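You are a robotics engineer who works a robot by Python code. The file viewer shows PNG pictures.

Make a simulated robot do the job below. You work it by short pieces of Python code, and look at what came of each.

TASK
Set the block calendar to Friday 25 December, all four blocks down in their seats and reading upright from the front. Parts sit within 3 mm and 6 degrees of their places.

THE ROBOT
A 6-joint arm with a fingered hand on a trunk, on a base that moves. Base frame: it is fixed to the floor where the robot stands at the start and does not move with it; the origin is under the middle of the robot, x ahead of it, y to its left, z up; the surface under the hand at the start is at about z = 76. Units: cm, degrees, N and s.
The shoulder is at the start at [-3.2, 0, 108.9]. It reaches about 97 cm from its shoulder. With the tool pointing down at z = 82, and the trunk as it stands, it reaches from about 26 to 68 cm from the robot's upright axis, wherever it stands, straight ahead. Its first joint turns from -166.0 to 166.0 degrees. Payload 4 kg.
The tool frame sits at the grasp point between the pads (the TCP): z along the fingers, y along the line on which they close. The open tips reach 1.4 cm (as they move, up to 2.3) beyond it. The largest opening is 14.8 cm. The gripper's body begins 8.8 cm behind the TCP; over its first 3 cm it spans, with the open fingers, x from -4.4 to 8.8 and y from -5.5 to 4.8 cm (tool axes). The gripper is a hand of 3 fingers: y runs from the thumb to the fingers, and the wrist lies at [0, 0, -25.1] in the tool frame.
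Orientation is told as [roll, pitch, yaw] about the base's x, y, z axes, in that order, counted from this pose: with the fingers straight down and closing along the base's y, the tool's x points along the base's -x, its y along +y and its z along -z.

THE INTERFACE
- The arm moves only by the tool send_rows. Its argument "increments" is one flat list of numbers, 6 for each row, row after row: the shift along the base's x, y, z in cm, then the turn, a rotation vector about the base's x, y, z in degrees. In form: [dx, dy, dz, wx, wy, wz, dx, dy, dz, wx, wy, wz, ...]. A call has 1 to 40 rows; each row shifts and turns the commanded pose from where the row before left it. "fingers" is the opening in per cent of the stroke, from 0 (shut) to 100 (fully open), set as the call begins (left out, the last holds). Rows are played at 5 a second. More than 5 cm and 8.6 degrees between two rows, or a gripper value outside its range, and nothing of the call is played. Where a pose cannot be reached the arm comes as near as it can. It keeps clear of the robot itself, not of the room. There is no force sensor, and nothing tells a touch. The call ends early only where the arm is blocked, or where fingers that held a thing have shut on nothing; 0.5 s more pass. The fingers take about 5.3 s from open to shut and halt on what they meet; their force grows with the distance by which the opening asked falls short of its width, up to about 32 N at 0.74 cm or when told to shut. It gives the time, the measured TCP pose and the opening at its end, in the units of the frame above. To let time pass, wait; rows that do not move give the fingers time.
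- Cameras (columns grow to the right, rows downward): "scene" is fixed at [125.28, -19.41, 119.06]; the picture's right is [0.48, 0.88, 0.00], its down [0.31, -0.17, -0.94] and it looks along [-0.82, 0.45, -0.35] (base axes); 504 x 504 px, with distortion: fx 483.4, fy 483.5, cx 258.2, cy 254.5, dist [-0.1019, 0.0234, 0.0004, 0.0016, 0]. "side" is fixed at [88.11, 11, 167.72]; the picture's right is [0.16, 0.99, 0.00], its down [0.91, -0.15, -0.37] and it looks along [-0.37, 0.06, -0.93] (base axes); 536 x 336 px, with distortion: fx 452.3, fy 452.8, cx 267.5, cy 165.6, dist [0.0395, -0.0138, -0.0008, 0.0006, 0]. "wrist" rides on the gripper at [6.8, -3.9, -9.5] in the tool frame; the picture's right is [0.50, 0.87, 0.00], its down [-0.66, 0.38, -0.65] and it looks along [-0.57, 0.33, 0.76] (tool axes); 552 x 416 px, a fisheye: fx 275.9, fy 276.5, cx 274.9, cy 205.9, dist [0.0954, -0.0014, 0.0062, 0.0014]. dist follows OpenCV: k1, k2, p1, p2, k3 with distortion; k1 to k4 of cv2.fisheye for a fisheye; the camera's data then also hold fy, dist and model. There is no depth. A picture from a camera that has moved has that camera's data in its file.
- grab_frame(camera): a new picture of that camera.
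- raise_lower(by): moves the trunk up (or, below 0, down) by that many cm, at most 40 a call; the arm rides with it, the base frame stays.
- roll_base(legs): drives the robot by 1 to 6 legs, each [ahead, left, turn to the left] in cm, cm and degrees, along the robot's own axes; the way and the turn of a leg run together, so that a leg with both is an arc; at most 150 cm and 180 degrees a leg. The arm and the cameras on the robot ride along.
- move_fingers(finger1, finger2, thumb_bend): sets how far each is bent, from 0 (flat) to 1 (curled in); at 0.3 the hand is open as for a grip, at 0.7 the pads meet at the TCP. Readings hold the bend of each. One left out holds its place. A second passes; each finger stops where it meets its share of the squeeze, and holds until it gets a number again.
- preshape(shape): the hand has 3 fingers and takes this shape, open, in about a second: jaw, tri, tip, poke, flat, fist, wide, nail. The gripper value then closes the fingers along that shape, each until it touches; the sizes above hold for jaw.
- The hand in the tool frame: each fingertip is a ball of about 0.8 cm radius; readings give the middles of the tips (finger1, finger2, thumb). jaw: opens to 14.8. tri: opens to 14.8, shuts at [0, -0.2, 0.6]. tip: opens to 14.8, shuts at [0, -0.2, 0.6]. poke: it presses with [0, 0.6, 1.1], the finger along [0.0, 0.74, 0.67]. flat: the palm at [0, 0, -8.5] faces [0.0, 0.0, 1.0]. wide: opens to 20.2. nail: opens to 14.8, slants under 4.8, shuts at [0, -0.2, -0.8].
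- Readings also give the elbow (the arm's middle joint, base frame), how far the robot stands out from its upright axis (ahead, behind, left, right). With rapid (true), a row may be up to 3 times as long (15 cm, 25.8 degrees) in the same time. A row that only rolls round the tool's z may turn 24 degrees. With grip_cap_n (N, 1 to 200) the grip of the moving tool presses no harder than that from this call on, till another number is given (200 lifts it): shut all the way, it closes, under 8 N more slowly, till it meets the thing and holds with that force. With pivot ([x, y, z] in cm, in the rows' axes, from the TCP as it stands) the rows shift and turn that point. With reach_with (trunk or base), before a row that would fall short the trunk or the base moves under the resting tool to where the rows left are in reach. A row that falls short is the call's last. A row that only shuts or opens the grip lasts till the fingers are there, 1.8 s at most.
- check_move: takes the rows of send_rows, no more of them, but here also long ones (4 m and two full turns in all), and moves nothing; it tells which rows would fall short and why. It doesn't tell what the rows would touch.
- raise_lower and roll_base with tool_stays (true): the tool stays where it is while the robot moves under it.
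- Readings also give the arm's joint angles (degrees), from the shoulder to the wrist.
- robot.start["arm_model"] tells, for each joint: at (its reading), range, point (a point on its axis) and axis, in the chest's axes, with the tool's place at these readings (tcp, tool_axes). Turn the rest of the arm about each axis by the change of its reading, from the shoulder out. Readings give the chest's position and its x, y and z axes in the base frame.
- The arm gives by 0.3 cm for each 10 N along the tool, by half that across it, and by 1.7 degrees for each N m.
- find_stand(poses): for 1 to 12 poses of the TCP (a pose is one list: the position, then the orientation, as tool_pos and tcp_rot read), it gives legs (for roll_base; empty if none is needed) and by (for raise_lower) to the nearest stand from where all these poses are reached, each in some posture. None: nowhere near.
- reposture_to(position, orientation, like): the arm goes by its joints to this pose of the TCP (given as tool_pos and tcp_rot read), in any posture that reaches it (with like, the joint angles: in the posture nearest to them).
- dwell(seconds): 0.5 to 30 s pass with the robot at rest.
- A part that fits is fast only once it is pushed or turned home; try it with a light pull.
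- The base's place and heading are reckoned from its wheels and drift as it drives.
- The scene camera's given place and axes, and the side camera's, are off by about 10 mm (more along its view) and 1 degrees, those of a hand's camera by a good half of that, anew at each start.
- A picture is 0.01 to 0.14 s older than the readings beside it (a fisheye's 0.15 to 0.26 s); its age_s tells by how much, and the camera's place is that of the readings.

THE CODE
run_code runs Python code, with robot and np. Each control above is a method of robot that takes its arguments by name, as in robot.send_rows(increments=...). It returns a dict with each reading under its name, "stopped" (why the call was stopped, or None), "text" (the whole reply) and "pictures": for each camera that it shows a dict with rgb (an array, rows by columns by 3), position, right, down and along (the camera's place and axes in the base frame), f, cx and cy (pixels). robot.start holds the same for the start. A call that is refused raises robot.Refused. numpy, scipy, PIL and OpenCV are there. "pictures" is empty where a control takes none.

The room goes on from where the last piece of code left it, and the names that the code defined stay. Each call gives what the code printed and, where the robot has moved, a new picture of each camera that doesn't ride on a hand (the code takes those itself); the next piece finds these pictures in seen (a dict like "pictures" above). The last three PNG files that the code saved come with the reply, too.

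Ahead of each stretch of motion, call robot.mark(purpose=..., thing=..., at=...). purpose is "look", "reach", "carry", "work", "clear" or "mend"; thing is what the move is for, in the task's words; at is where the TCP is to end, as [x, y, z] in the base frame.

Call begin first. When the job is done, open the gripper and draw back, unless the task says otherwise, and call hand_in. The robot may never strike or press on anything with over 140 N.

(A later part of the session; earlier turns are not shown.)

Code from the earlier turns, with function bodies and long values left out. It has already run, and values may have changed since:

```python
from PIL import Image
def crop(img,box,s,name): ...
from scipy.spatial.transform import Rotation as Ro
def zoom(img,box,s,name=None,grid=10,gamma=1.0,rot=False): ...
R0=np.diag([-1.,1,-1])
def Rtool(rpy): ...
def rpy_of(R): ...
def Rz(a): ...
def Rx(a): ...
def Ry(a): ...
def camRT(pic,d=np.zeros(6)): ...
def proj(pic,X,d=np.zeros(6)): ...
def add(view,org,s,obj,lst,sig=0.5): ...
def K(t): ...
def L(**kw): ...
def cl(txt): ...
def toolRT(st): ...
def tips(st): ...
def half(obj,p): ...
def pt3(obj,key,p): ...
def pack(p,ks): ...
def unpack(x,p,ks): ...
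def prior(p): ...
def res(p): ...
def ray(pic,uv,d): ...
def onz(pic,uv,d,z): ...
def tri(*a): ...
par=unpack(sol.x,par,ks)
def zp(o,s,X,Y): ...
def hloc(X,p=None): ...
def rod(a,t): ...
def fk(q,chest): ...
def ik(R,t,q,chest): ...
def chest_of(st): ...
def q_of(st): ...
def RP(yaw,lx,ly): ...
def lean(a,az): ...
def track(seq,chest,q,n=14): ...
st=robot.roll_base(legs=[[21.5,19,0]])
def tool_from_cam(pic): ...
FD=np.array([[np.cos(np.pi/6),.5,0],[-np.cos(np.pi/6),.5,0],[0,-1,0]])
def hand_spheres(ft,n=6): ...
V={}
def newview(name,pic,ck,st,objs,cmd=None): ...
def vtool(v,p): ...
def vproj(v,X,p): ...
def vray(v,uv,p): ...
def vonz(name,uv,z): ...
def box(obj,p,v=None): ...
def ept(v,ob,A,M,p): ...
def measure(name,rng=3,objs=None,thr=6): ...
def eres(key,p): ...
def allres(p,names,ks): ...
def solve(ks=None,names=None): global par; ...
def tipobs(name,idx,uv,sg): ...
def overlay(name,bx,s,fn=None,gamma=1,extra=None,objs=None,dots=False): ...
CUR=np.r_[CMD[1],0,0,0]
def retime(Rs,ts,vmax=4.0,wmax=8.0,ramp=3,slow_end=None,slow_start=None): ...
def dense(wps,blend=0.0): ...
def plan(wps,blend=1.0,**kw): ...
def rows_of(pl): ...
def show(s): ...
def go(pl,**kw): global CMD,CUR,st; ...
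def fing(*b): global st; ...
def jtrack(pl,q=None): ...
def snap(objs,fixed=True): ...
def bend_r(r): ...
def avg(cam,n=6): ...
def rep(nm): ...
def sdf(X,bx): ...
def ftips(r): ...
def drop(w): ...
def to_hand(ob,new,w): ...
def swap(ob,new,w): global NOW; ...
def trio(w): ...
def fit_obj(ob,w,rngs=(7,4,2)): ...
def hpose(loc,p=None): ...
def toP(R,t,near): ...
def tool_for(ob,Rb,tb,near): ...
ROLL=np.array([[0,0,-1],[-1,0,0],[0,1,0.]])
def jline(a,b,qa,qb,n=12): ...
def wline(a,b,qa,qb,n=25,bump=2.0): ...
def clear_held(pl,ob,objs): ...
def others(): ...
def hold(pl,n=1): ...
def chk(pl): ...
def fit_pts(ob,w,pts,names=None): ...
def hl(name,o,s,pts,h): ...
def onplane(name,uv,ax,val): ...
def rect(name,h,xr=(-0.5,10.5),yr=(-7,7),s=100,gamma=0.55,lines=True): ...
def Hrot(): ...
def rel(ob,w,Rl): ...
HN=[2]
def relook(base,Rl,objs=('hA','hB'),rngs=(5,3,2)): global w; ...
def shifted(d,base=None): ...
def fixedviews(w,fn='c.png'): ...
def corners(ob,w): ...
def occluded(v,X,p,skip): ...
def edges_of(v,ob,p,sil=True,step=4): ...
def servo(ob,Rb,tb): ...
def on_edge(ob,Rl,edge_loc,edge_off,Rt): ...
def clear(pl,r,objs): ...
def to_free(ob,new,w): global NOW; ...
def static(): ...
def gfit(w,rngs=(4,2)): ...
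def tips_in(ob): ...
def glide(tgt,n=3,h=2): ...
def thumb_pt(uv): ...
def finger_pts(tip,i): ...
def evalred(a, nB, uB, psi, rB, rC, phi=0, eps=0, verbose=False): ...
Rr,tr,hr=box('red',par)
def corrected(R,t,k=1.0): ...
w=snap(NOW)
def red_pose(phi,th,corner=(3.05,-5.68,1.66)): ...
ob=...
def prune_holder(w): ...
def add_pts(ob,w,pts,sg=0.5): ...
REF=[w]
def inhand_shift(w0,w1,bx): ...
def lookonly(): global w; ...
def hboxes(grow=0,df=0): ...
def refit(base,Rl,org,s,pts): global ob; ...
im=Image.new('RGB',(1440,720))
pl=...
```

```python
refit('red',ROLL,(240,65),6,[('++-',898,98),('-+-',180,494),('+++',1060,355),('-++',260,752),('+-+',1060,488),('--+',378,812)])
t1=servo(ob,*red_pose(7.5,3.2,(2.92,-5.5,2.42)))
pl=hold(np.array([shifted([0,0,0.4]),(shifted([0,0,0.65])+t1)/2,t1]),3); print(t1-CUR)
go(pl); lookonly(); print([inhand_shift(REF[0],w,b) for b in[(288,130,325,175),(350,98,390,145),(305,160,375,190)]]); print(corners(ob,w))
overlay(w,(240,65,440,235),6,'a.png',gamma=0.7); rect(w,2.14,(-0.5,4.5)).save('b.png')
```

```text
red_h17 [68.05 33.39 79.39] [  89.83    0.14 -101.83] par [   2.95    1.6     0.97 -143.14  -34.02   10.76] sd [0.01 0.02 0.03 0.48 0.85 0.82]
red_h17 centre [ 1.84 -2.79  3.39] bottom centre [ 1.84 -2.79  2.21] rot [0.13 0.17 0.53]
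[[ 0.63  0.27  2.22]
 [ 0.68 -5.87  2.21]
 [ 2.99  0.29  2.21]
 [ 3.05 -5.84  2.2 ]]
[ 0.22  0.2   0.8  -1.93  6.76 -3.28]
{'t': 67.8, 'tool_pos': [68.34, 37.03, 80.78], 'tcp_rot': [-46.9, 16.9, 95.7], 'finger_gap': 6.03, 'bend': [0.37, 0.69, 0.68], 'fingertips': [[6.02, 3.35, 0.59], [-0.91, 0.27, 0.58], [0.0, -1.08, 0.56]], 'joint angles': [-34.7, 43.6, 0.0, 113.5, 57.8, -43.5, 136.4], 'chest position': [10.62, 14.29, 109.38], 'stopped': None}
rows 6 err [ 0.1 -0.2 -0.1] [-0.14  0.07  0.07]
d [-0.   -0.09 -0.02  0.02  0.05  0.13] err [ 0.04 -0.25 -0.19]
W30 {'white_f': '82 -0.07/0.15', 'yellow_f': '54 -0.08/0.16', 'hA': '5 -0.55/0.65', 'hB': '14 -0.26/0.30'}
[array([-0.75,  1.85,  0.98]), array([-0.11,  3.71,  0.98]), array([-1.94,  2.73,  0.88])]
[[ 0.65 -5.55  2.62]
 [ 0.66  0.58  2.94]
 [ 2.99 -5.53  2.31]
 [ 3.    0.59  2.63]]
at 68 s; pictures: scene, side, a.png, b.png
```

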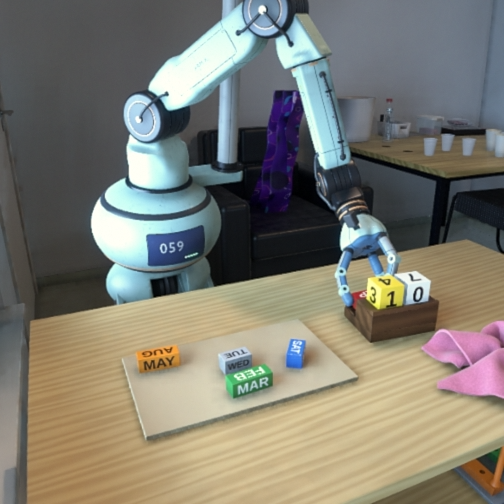

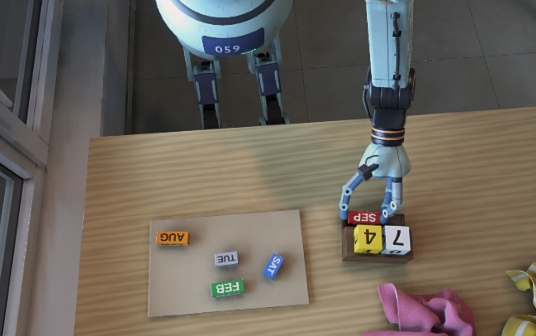

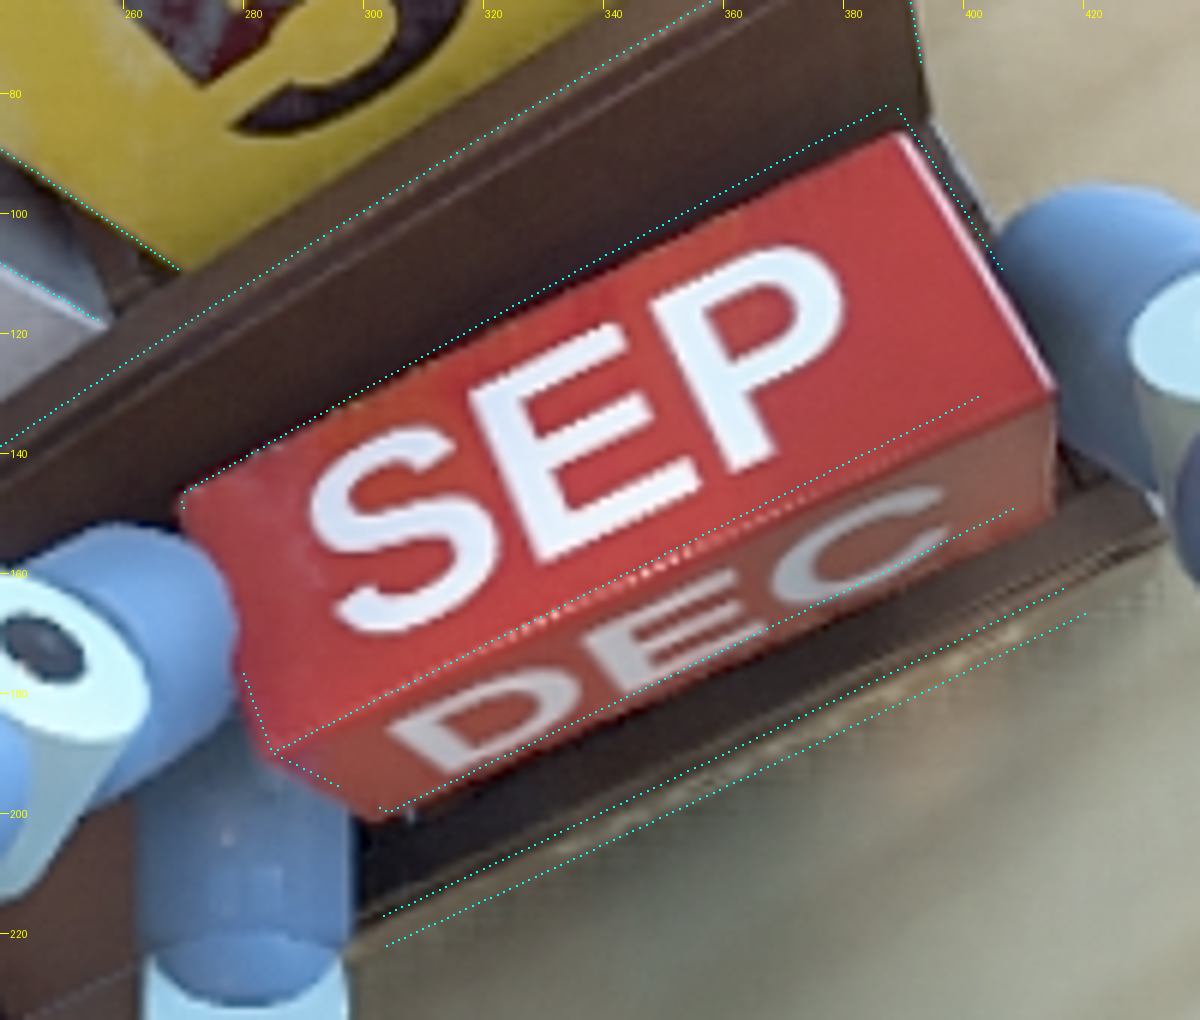

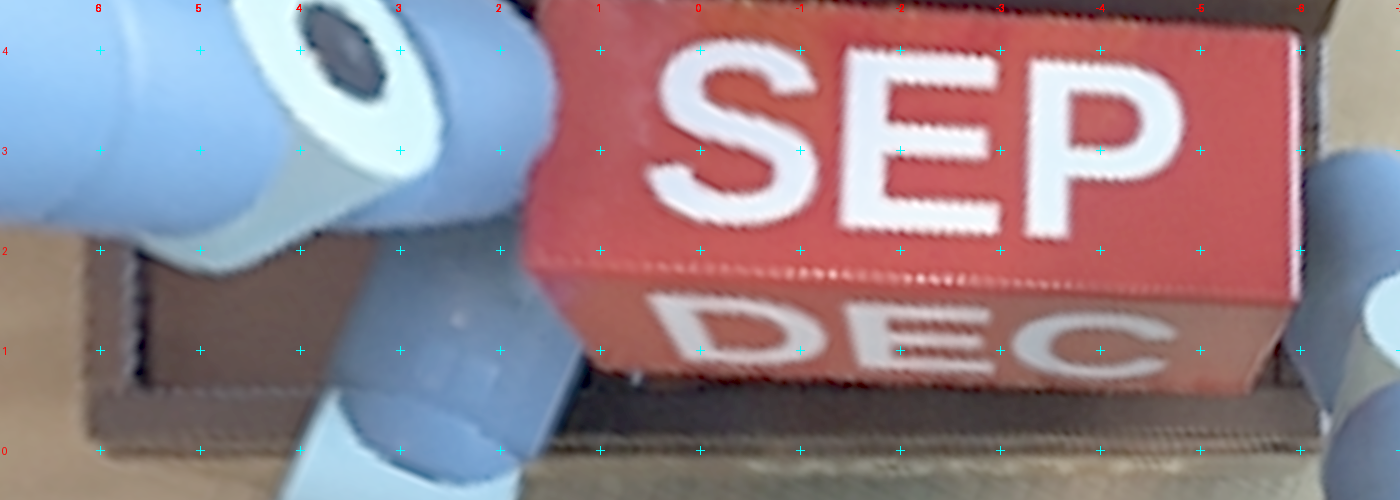

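```python
refit('red',ROLL,(240,65),6,[('++-',903,129),('-+-',177,498),('+++',1058,388),('-++',252,757),('+-+',1052,516),('--+',370,824)])
print(tips_in(ob)+hr)
t1=servo(ob,*red_pose(6,2.8,(3.02,-5.58,1.95))); print(t1-CUR, Hrot().T@(t1-CUR)[:3])
for nm in['W26','W27','W28','W29','W30']: print(nm,V[nm]['st']['joint angles'])
```

```text
red_h18 [68.15 33.7  79.8 ] [  82.07    4.36 -103.81] par [   2.85    1.63    0.89 -143.01  -36.51   11.54] sd [0.01 0.01 0.02 0.41 0.63 0.58]
red_h18 centre [ 1.87 -2.46  3.8 ] bottom centre [ 1.71 -2.37  2.63] rot [ 4.45  7.87 -1.15]
[[ 0.46 -5.41  2.56]
 [ 0.61  0.71  3.03]
 [ 2.8  -5.44  2.24]
 [ 2.96  0.67  2.7 ]]
[[ 6.67  1.35  1.4 ]
 [-0.88  0.85  1.81]
 [-0.74  2.22  0.94]]
[-0.03 -0.11 -0.51  2.11 -1.79  0.36] [-0.01 -0.11 -0.51]
W26 [-36.3, 44.9, 0.0, 113.9, 58.4, -50.0, 134.8]
W27 [-36.6, 47.4, 0.0, 113.6, 55.9, -53.5, 138.4]
W28 [-36.6, 47.9, 0.0, 113.6, 55.5, -53.9, 138.9]
W29 [-36.7, 48.0, 0.0, 113.7, 55.6, -53.9, 139.0]
W30 [-34.7, 43.6, 0.0, 113.5, 57.8, -43.5, 136.4]
at 68 s; pictures: none, as the robot has not moved
```

```python
BXS=[(288,130,325,175),(350,98,390,145),(305,160,375,190)]
t1=servo(ob,*red_pose(6,2.6,(3.06,-5.66,2.03)))
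go(glide(t1,3,3)); lookonly(); print([inhand_shift(REF[0],w,b) for b in BXS]); print(corners(ob,w))
overlay(w,(240,65,440,235),6,'a.png',gamma=0.7); rect(w,2.18,(-0.5,4.5)).save('b.png')
```

```text
{'t': 69.1, 'tool_pos': [68.39, 36.93, 80.28], 'tcp_rot': [-48.1, 19.2, 96.7], 'finger_gap': 5.91, 'bend': [0.36, 0.7, 0.7], 'fingertips': [[6.08, 3.46, 0.62], [-0.9, 0.34, 0.45], [-0.01, -0.76, 0.63]], 'joint angles': [-34.9, 45.0, 0.0, 113.5, 56.2, -45.9, 136.1], 'chest position': [10.62, 14.29, 109.38], 'stopped': None}
rows 6 err [ 0.15 -0.12 -0.15] [-0.16  0.16  0.1 ]
d [ 0.03 -0.01  0.02  0.03  0.    0.28] err [ 0.13 -0.15 -0.18]
W31 {'white_f': '82 -0.00/0.16', 'yellow_f': '50 -0.01/0.18', 'hA': '5 -0.65/0.65', 'hB': '16 -0.27/0.31'}
[array([1.47, 0.93, 0.98]), array([1.14, 0.31, 0.99]), array([2.35, 0.36, 0.94])]
[[ 0.77  0.57  2.57]
 [ 0.79 -5.56  2.29]
 [ 3.13  0.59  2.31]
 [ 3.14 -5.54  2.04]]
at 69 s; pictures: scene, side, a.png, b.png
```

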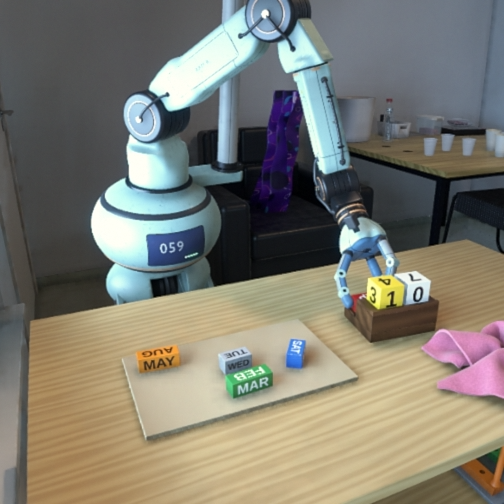

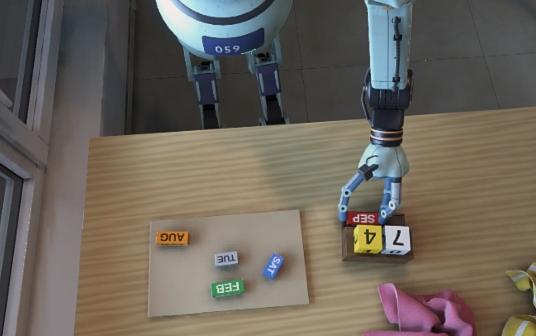

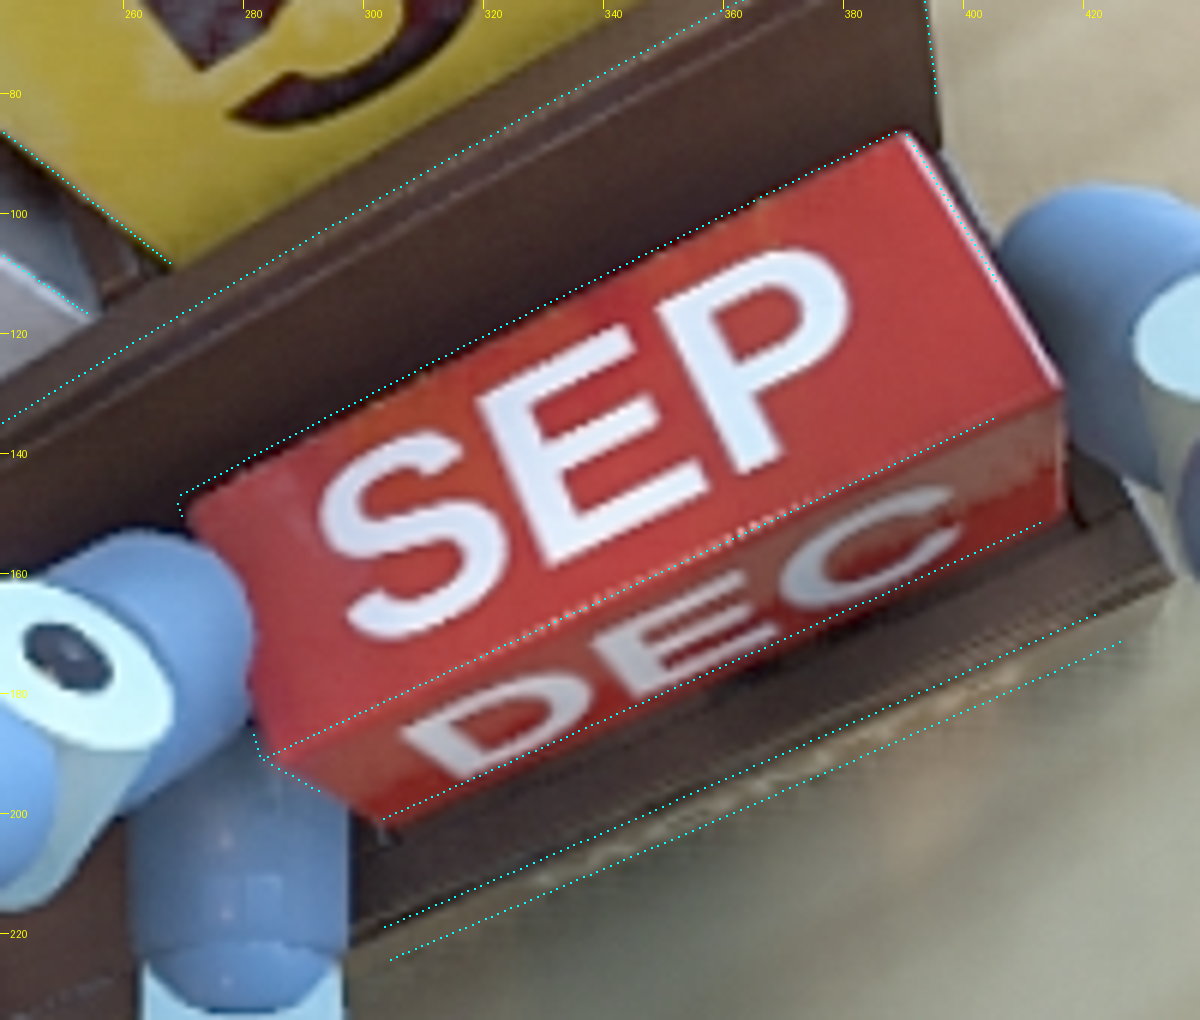

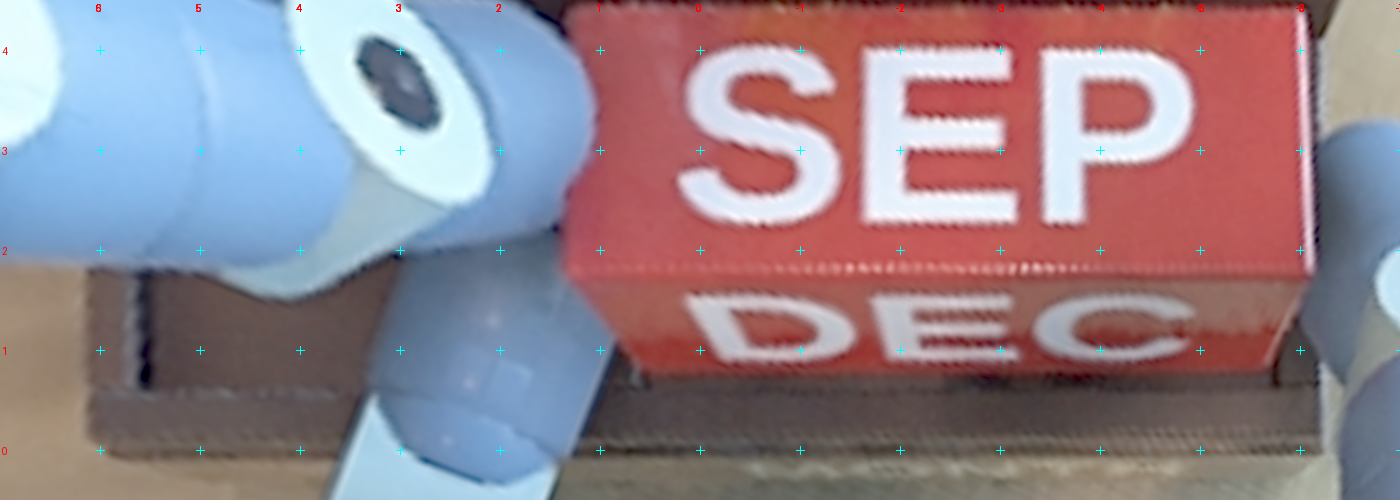

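```python
refit('red',ROLL,(240,65),6,[('++-',907,128),('-+-',184,505),('+++',1065,388),('-++',264,766),('+-+',1065,514),('--+',386,828)])
t1=servo(ob,*red_pose(3,2.0,(3.09,-5.67,1.84))); print(t1-CUR,Hrot().T@(t1-CUR)[:3])
C=corners(ob,w)
if C[:,2].min()<2.14 and C[:,1].min()>-5.76 and C[:,1].max()<0.58:
    go(glide(t1,4,2)); lookonly(); print([inhand_shift(REF[0],w,b) for b in BXS]); print(corners(ob,w))
overlay(w,(240,65,440,235),6,'a.png',gamma=0.7); rect(w,2.18,(-0.5,4.5)).save('b.png')
```

```text
red_h19 [68.28 33.54 79.43] [  83.23    1.52 -101.89] par [   2.87    1.71    0.88 -144.06  -35.23   11.51] sd [0.01 0.02 0.02 0.41 0.6  0.59]
red_h19 centre [ 2.04 -2.59  3.43] bottom centre [ 1.9  -2.56  2.26] rot [1.49 6.77 0.55]
[[ 0.7   0.49  2.48]
 [ 0.75 -5.64  2.31]
 [ 3.05  0.52  2.2 ]
 [ 3.1  -5.61  2.04]]
[-0.1  -0.04 -0.26 -0.74 -3.68  0.94] [-0.09 -0.06 -0.26]
{'t': 70.4, 'tool_pos': [68.19, 36.85, 80.03], 'tcp_rot': [-52.2, 19.5, 94.8], 'finger_gap': 5.91, 'bend': [0.36, 0.7, 0.7], 'fingertips': [[6.06, 3.33, 0.62], [-0.75, 0.44, 0.42], [-0.01, -0.76, 0.63]], 'joint angles': [-35.7, 47.0, 0.0, 114.1, 53.6, -51.4, 140.6], 'chest position': [10.61, 14.29, 109.38], 'stopped': None}
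rows 6 err [ 0.05 -0.16 -0.14] [0.25 0.06 0.14]
d [ 0.01  0.    0.01 -0.01  0.2   0.25] err [ 0.08 -0.18 -0.14]
W32 {'white_f': '81 0.02/0.21', 'yellow_f': '47 0.04/0.16', 'hA': '7 -0.34/0.75', 'hB': '16 -0.26/0.26'}
[array([-0.03,  0.1 ,  0.99]), array([-0.02, -0.06,  1.  ]), array([-0.06, -0.09,  0.95])]
[[ 0.68  0.42  2.21]
 [ 0.69 -5.71  1.97]
 [ 3.05  0.43  2.09]
 [ 3.05 -5.7   1.84]]
at 70 s; pictures: scene, side, a.png, b.png
```

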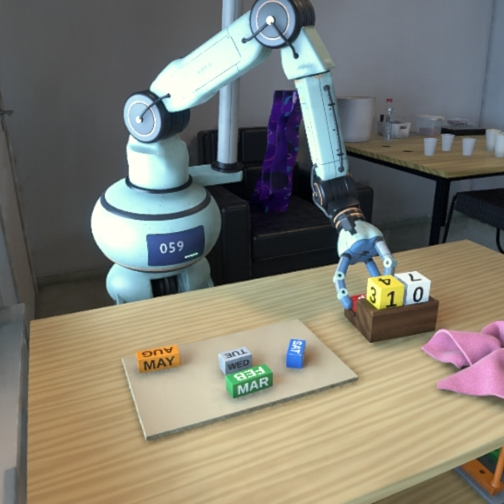

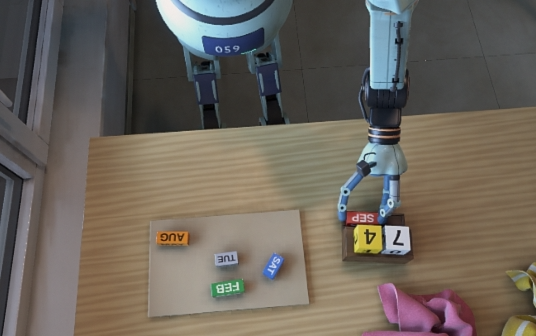

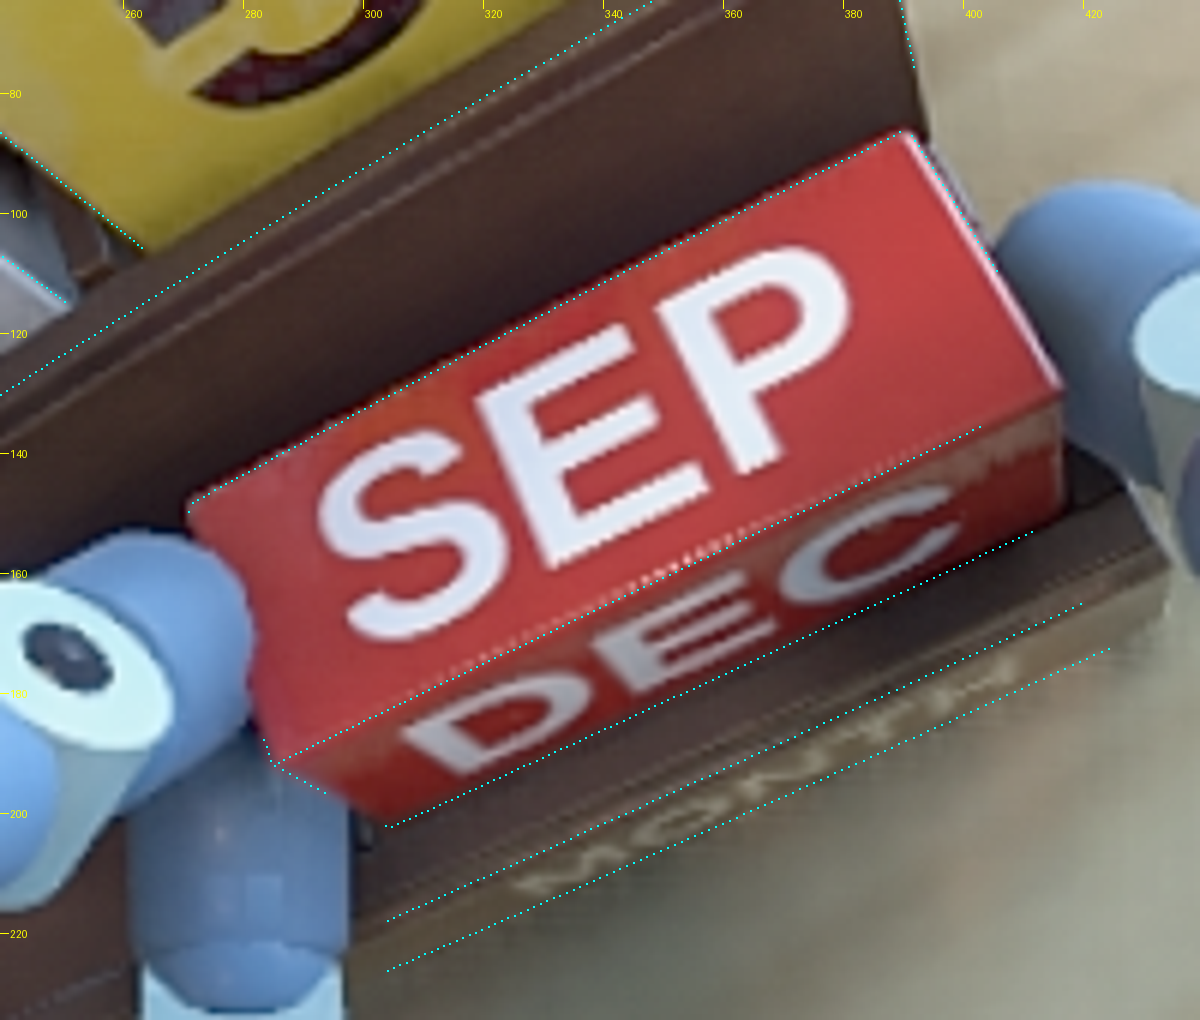

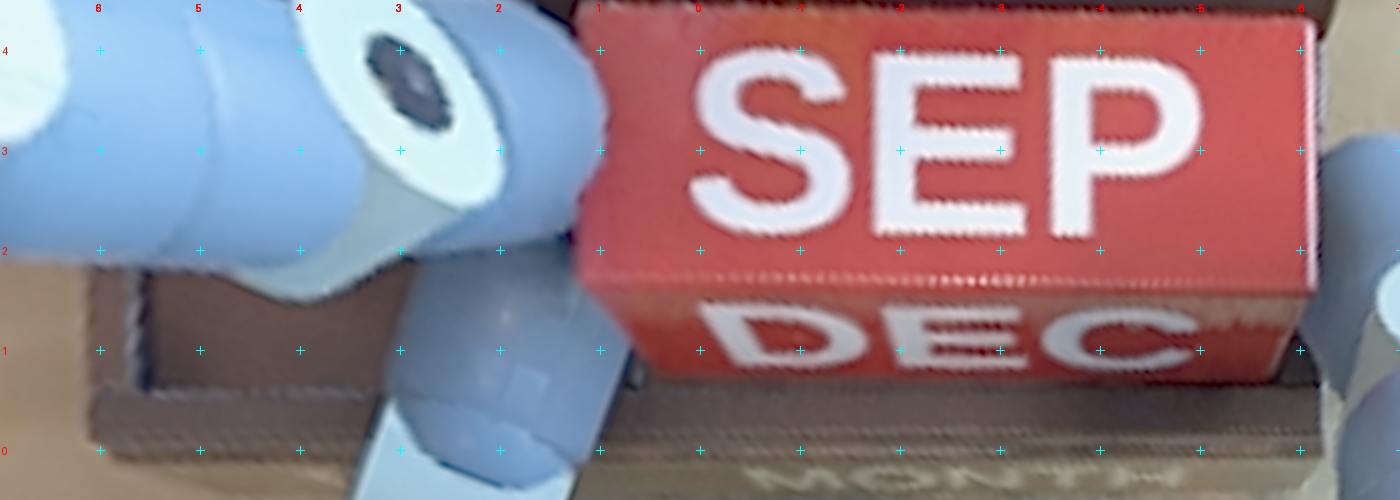

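```python
print(clear([shifted([0,0,-0.12])],[7,.85,.78],['white_f']))
go(np.array([shifted([0.02,0.02,-0.12])]))
robot.mark(purpose='clear',thing='red month block (DEC)',at=[float(x) for x in shifted([-2,0.6,5])[:3]])
fing(bend_r(8.2),None,None)
lookonly(); print([inhand_shift(REF[0],w,b) for b in BXS]); print(corners(ob,w)); overlay(w,(240,65,440,235),6,'a.png',gamma=0.7)
to_free(ob,'red_f',w); par['red_f']=np.r_[hpose([1.87,-2.66,1.8+hr[1]]),np.degrees(Ro.from_matrix(Hrot()@ROLL).as_rotvec())]
Rb_,tb_,hb=box('blue',par); RB=Rz(-90)
def blue_grip(lam,hp,eps):
    R=Rx(lam)@Ry(-eps)@Rz(-150)@R0; t=np.array([-hb[0]-.65,0,hp-hb[2]])-R@(-FD[0]*0.41+[0,0,.57]); return R,t
def blue_pose(th,edge=(1.88,5.56,1.8),phi=0):
    Rt=Rx(-th)@Ry(phi); return Hrot()@Rt@RB,hpose(np.array(edge)-Rt@[0,hb[0],-hb[2]])
for lam in(15,22,30):
  for th in(10,12,14):
    R,t=blue_grip(lam,1.7,2.5); Rp,tp=blue_pose(th); v_=toP(Rp@R,Rp@t+tp,-252); pk=toP(Rb_@R,Rb_@t+tb_,-190)
    print(lam,th,(ftips([5.3,.82,.82])@R.T+t+hb)[:,1:].ravel(),clear([v_],[5.55,.82,.82],['white_f','yellow_f','red_f']),clear([v_],[5.55,1.6,1.6],[])['holder'],ik(RP(*v_[3:]),v_[:3],[-35,45,100,100,-30,80],chest_of(st))[0].round(0),ik(RP(*pk[3:]),pk[:3],[10,45,100,60,30,40],chest_of(st))[0].round(0))
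```

```text
{'white_f': 1.94, 'table': 2.33, 'holder': 0.2}
{'t': 71.1, 'tool_pos': [68.24, 36.9, 79.94], 'tcp_rot': [-52.2, 19.6, 94.8], 'finger_gap': 6.01, 'bend': [0.37, 0.7, 0.7], 'fingertips': [[6.06, 3.33, 0.62], [-0.79, 0.27, 0.56], [0.06, -0.97, 0.65]], 'joint angles': [-35.7, 47.1, 0.0, 114.1, 53.7, -51.5, 140.6], 'chest position': [10.6, 14.28, 109.38], 'stopped': None}
rows 1 err [ 0.08 -0.12 -0.11] [0.15 0.06 0.14]
{'t': 72.0, 'tool_pos': [68.27, 36.87, 79.96], 'tcp_rot': [-52.2, 19.5, 94.8], 'finger_gap': 6.12, 'bend': [0.35, 0.7, 0.7], 'fingertips': [[6.3, 3.41, 0.84], [-0.79, 0.27, 0.56], [-0.05, -0.82, 0.57]], 'joint angles': [-35.7, 47.1, 0.0, 114.1, 53.7, -51.4, 140.6], 'chest position': [10.6, 14.3, 109.38], 'stopped': None}
r [7.16 0.82 0.82]
d [ 0.03 -0.04  0.08  0.01  0.06  0.29] err [ 0.06 -0.15 -0.08]
W33 {'white_f': '81 -0.01/0.18', 'yellow_f': '47 0.04/0.20', 'hA': '7 -0.09/0.34', 'hB': '15 -0.25/0.27'}
[array([ 0.34, -0.12,  0.98]), array([ 0.34, -0.99,  0.99]), array([ 1.15, -0.8 ,  0.9 ])]
[[ 0.68  0.47  2.16]
 [ 0.69 -5.66  1.91]
 [ 3.04  0.48  2.03]
 [ 3.05 -5.65  1.78]]
15 10 [1.12 1.94 0.5  1.52 1.87 1.88] {'white_f': 2.08, 'yellow_f': 2.35, 'red_f': -0.28, 'table': 2.35, 'holder': 0.23} 0.14 [-34.  52.  75. 147. -49.  37.] [ 3. 41. 96. 26. 25. 75.]
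15 12 [1.12 1.94 0.5  1.52 1.87 1.88] {'white_f': 2.06, 'yellow_f': 2.37, 'red_f': -0.09, 'table': 2.32, 'holder': 0.21} 0.12 [-35.  53.  73. 146. -52.  37.] [ 3. 41. 96. 26. 25. 75.]
15 14 [1.12 1.94 0.5  1.52 1.87 1.88] {'white_f': 2.05, 'yellow_f': 2.41, 'red_f': 0.11, 'table': 2.28, 'holder': 0.19} 0.11 [-35.  54.  71. 146. -55.  37.] [ 3. 41. 96. 26. 25. 75.]
22 10 [1.09 1.93 0.53 1.43 1.84 1.97] {'white_f': 2.11, 'yellow_f': 2.38, 'red_f': -0.29, 'table': 2.27, 'holder': 0.15} -0.01 [-36.  50.  81. 135. -45.  49.] [ 5. 41. 99. 49. 23. 51.]
22 12 [1.09 1.93 0.53 1.43 1.84 1.97] {'white_f': 2.09, 'yellow_f': 2.4, 'red_f': -0.1, 'table': 2.24, 'holder': 0.13} -0.01 [-36.  51.  79. 135. -47.  49.] [ 5. 41. 99. 49. 23. 51.]
22 14 [1.09 1.93 0.53 1.43 1.84 1.97] {'white_f': 2.09, 'yellow_f': 2.44, 'red_f': 0.1, 'table': 2.2, 'holder': 0.11} -0.02 [-37.  52.  77. 135. -50.  48.] [ 5. 41. 99. 49. 23. 51.]
30 10 [1.06 1.92 0.57 1.34 1.8  2.06] {'white_f': 2.14, 'yellow_f': 2.42, 'red_f': -0.31, 'table': 2.18, 'holder': 0.06} -0.15 [-38.  49.  86. 120. -43.  65.] [  8.  41. 103.  75.  26.  24.]
30 12 [1.06 1.92 0.57 1.34 1.8  2.06] {'white_f': 2.13, 'yellow_f': 2.43, 'red_f': -0.11, 'table': 2.15, 'holder': 0.04} -0.15 [-38.  50.  85. 121. -45.  63.] [  8.  41. 103.  75.  26.  24.]
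30 14 [1.06 1.92 0.57 1.34 1.8  2.06] {'white_f': 2.12, 'yellow_f': 2.46, 'red_f': 0.08, 'table': 2.12, 'holder': 0.02} -0.16 [-39.  51.  83. 122. -47.  62.] [  8.  41. 103.  75.  26.  24.]
at 72 s; pictures: scene, side, a.png
```

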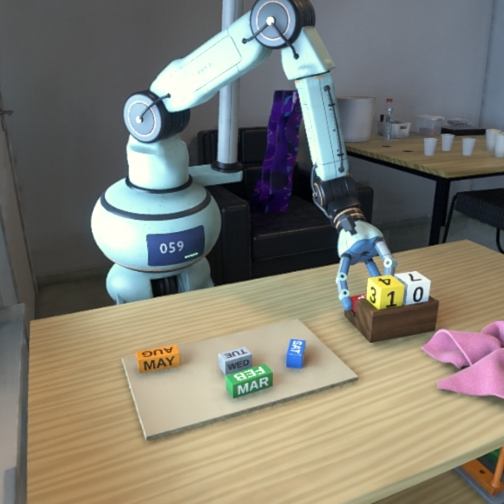

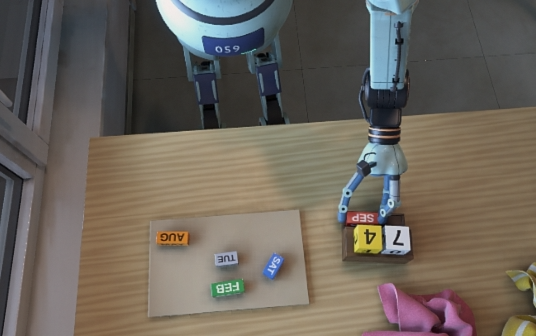

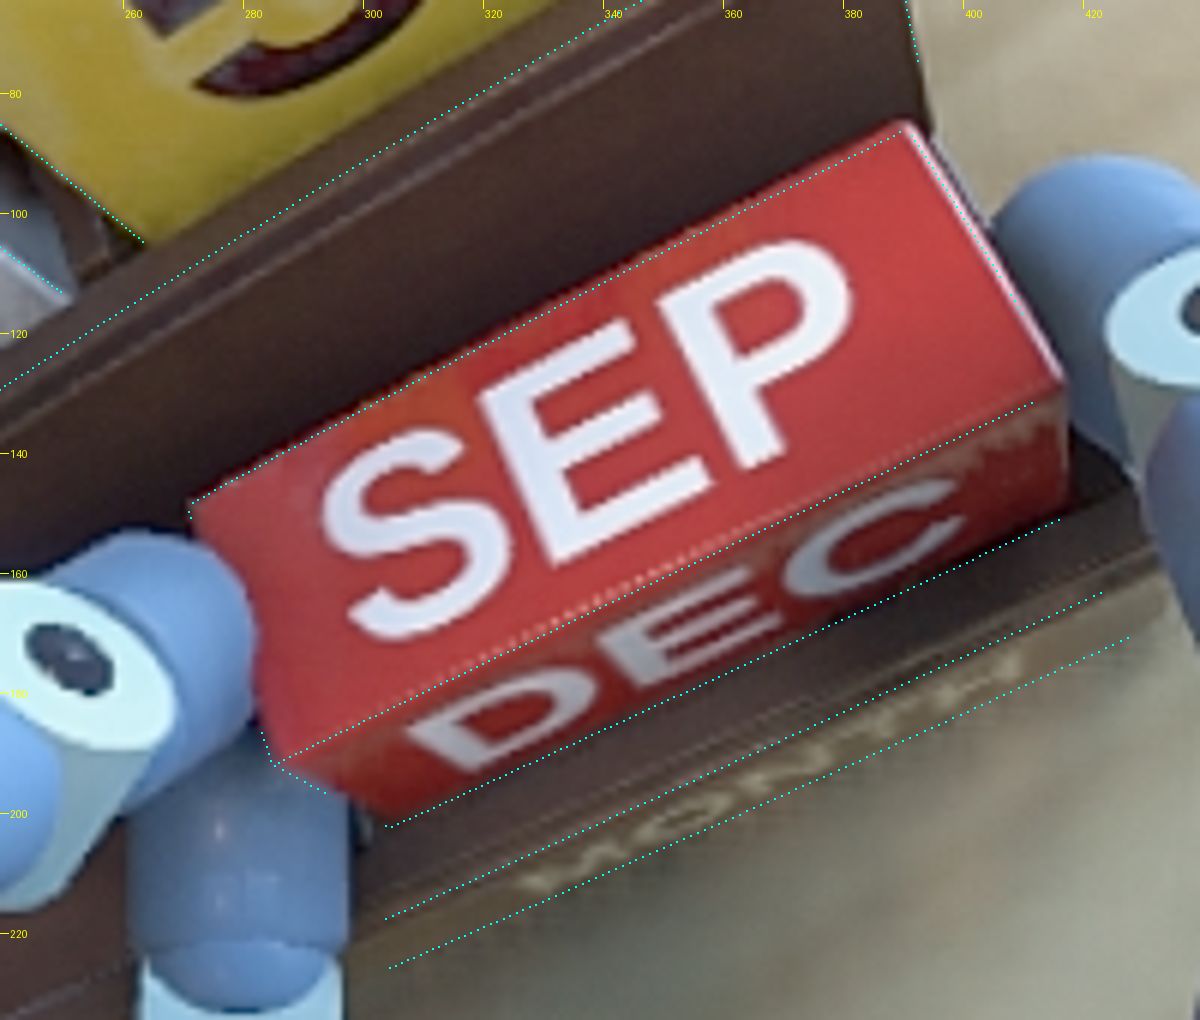

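```python
st=robot.dwell(seconds=0.8); show(st); print((np.array(st['fingertips'])*FD).sum(1))
lookonly(); overlay(w,(240,65,480,235),5,'a.png',gamma=0.7)
```

```text
{'t': 72.8, 'tool_pos': [68.27, 36.86, 79.96], 'tcp_rot': [-52.2, 19.5, 94.8], 'finger_gap': 6.12, 'bend': [0.35, 0.7, 0.7], 'fingertips': [[6.3, 3.41, 0.84], [-0.79, 0.27, 0.56], [-0.05, -0.82, 0.57]], 'joint angles': [-35.7, 47.1, 0.0, 114.1, 53.6, -51.4, 140.6], 'chest position': [10.6, 14.3, 109.38], 'stopped': None}
[7.16 0.82 0.82]
d [ 0.01 -0.03  0.08  0.04  0.16  0.12] err [ 0.04 -0.15 -0.08]
W34 {'white_f': '82 -0.02/0.14', 'yellow_f': '47 -0.01/0.21', 'red_f': '19 0.07/0.24', 'hA': '6 -0.16/0.46', 'hB': '16 -0.39/0.45'}
at 73 s; pictures: scene, side, a.png
```

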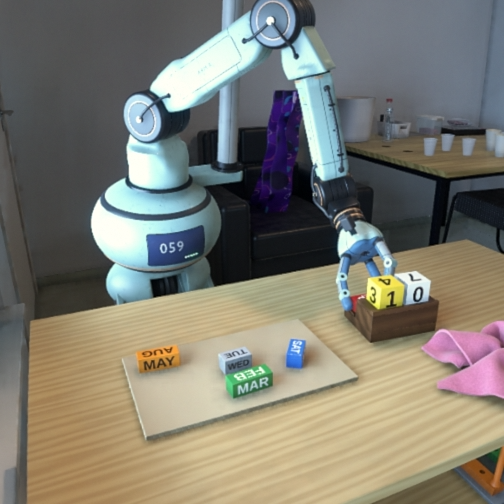

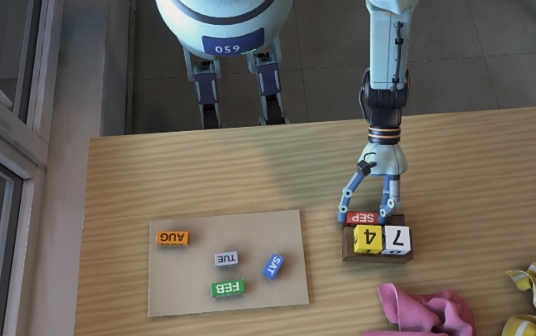

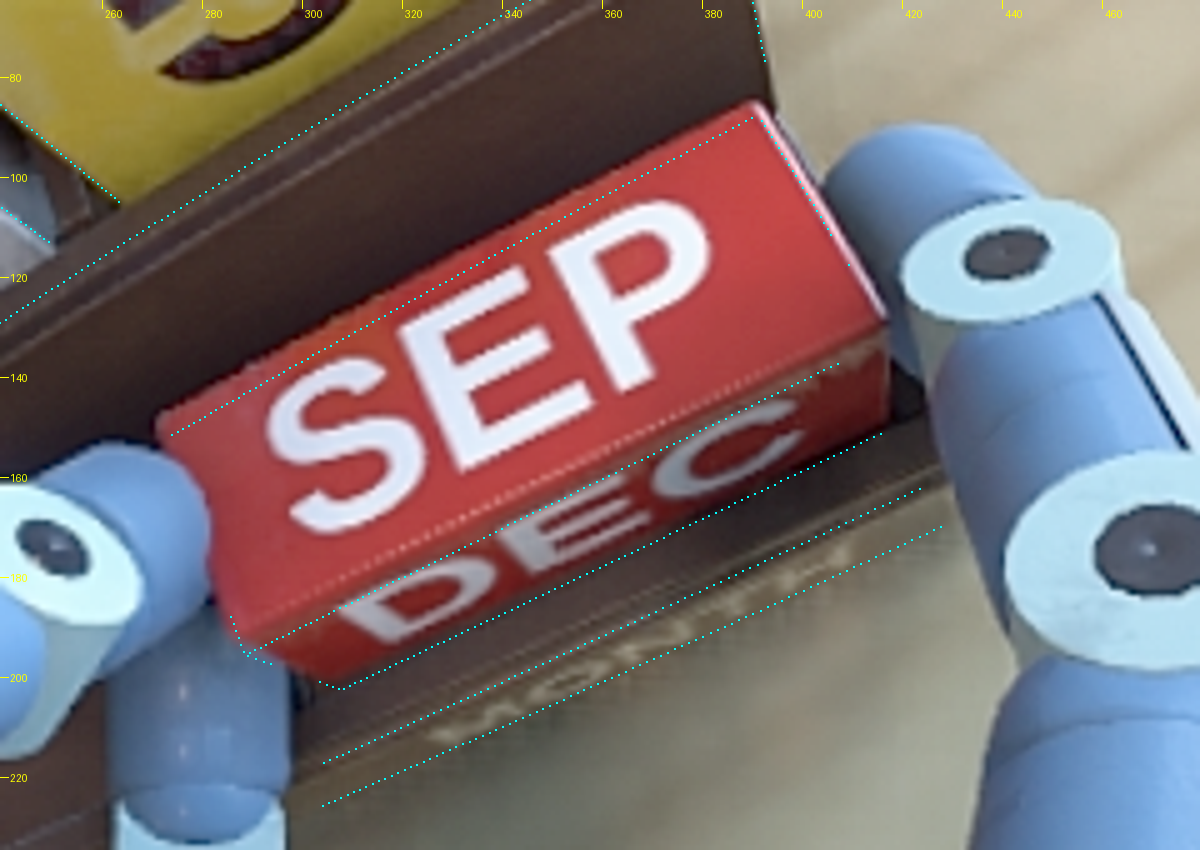

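```python
print(bend_r(8.2))
fing(0.32,None,None); print(st['text'][-300:])
lookonly(); overlay(w,(240,65,480,235),5,'a.png',gamma=0.7)
```

```text
0.3
{'t': 73.7, 'tool_pos': [68.26, 36.85, 79.94], 'tcp_rot': [-52.2, 19.5, 94.8], 'finger_gap': 6.19, 'bend': [0.35, 0.7, 0.69], 'fingertips': [[6.36, 3.49, 1.0], [-0.79, 0.27, 0.56], [-0.06, -0.89, 0.53]], 'joint angles': [-35.7, 47.1, 0.0, 114.1, 53.6, -51.4, 140.7], 'chest position': [10.6, 14.3, 109.38], 'stopped': None}
r [7.25 0.82 0.89]
 53.6, -51.4, 140.7]
elbow: [41.3, 31.82, 127.12]
trunk travel left (down, up): [-24.1, 7.6]
robot x, y, heading: [16.75, 14.22, -0.2]
stands out: [53.4, 29.7, 34.4, 26.0]
chest position: [10.6, 14.3, 109.38]
chest axes: [[0.9872, -0.0008, -0.1598], [0.0008, 1.0, -0.0001], [0.1598, -0.0001, 0.9872]]
d [ 0.03 -0.05  0.07  0.02  0.04  0.36] err [ 0.05 -0.18 -0.11]
W35 {'white_f': '81 -0.03/0.18', 'yellow_f': '47 0.07/0.21', 'red_f': '20 -0.27/0.30', 'hA': '7 -0.07/0.71', 'hB': '16 -0.13/0.14'}
at 74 s; pictures: scene, side, a.png
```

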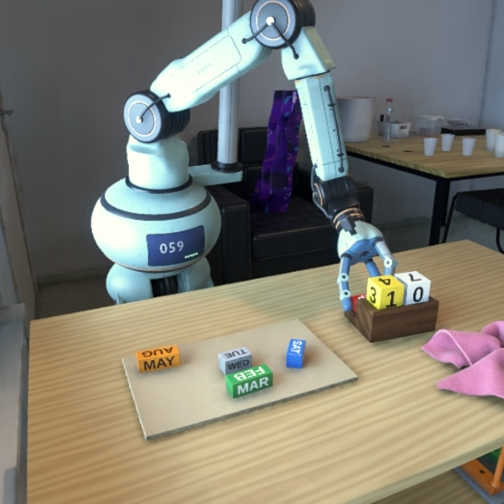

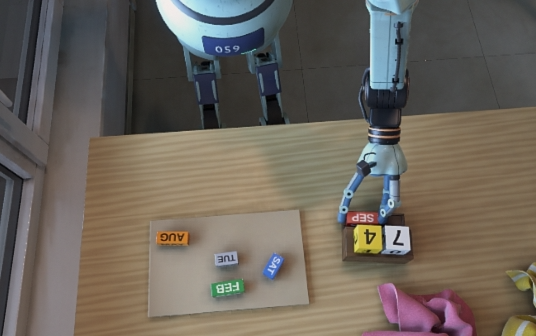

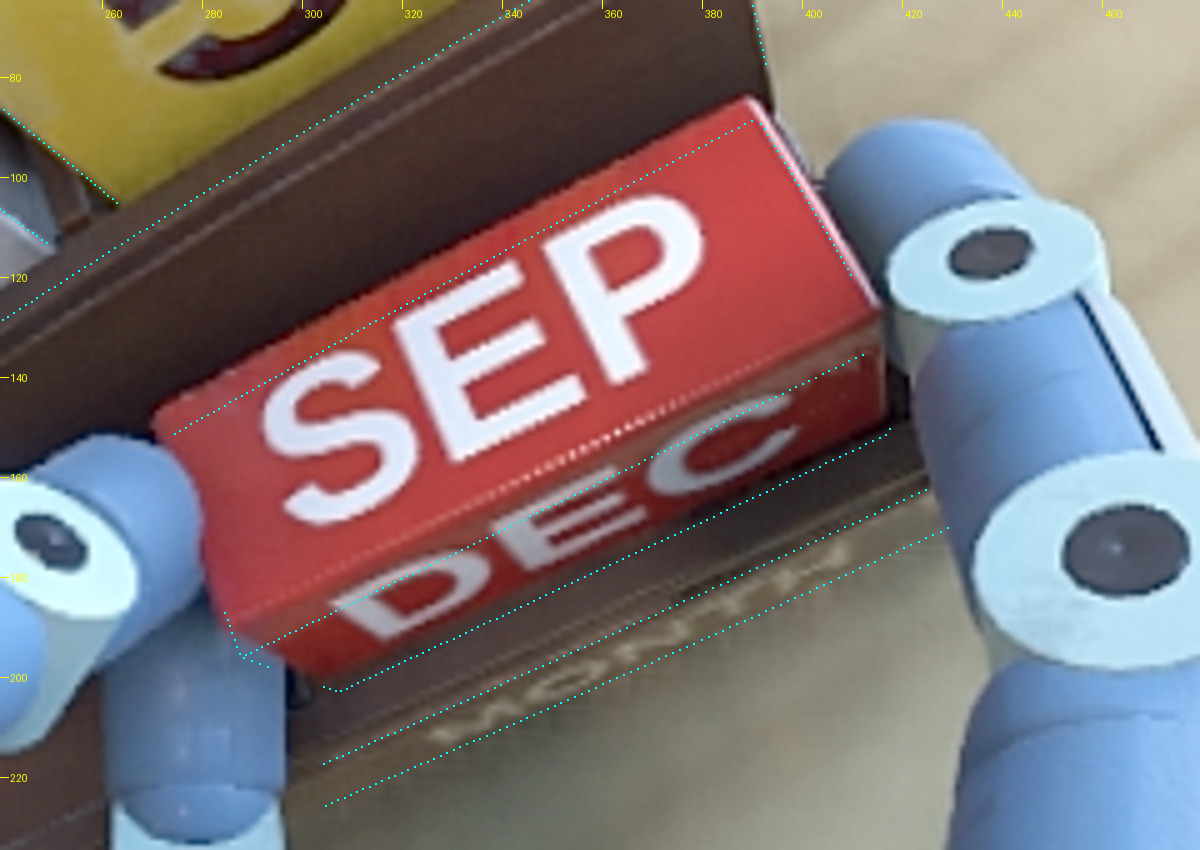

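```python
for nm in['W27','W28','W29','W31','W32','W33','W35']:
    R,t=vtool(V[nm],par); ft=np.array(V[nm]['st']['fingertips']); print(nm,hloc(ft@R.T+t).ravel(),np.cross(FD,ft)[:,2])
im=Image.new('RGB',(1500,1100))
for i,n in enumerate(['32','33','35']):
    im.paste(zoom(V['S'+n]['pic']['rgb'],(322,265,372,325),10,gamma=.7),(500*i,0)); im.paste(zoom(V['D'+n]['pic']['rgb'],(325,185,375,235),10,gamma=.7),(500*i,600))
im.save('a.png')
def f1_pt(uv):
    o,d=ray(V[w]['pic'],uv,par['cw']); nn=np.array([.5,-.866,0]); X=o+d[0]*(0.87-o@nn)/(d[0]@nn); return np.array([X@FD[0],X[2]])
for nm,a,b in[('open',(479.8,176),(459,114.5)),('W34',(471,174),(441,114.5)),('W35',(464.7,174),(437.6,115)),('W26',(487.5,176.3),(448.5,118))]: print(nm,f1_pt(a),f1_pt(b))
zoom(V[w]['pic']['rgb'],(0,0,552,416),2,'b.png',grid=50)
```

```text
W27 [ 1.73 -6.27  3.78  1.38  1.21  3.56  2.22  1.1   4.72] [-0.03  0.03 -0.03]
W28 [ 1.67 -6.5   3.5   1.41  0.94  3.15  2.26  0.9   4.28] [-0.16  0.01  0.  ]
W29 [ 1.6  -6.43  3.52  1.24  0.93  3.17  2.02  1.07  4.39] [-0.25 -0.02 -0.07]
W31 [ 1.88 -6.25  3.42  1.28  1.37  3.43  2.3   1.08  4.38] [-0.04  0.16 -0.01]
W32 [ 1.8  -6.27  3.23  1.18  1.11  3.21  2.16  0.97  4.23] [-0.15 -0.01 -0.01]
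W33 [ 2.01 -6.47  3.06  1.36  1.26  3.18  2.13  1.08  4.24] [-0.2   0.16 -0.05]
W35 [ 2.12 -6.58  2.9   1.36  1.24  3.15  2.13  1.09  4.28] [-0.16  0.16 -0.06]
open [ 6.67 -4.79] [ 7.79 -1.67]
W34 [ 6.51 -4.58] [ 7.29 -1.19]
W35 [ 6.36 -4.48] [ 7.18 -1.13]
W26 [ 6.84 -4.91] [ 7.38 -1.6 ]
at 74 s; pictures: a.png, b.png
```

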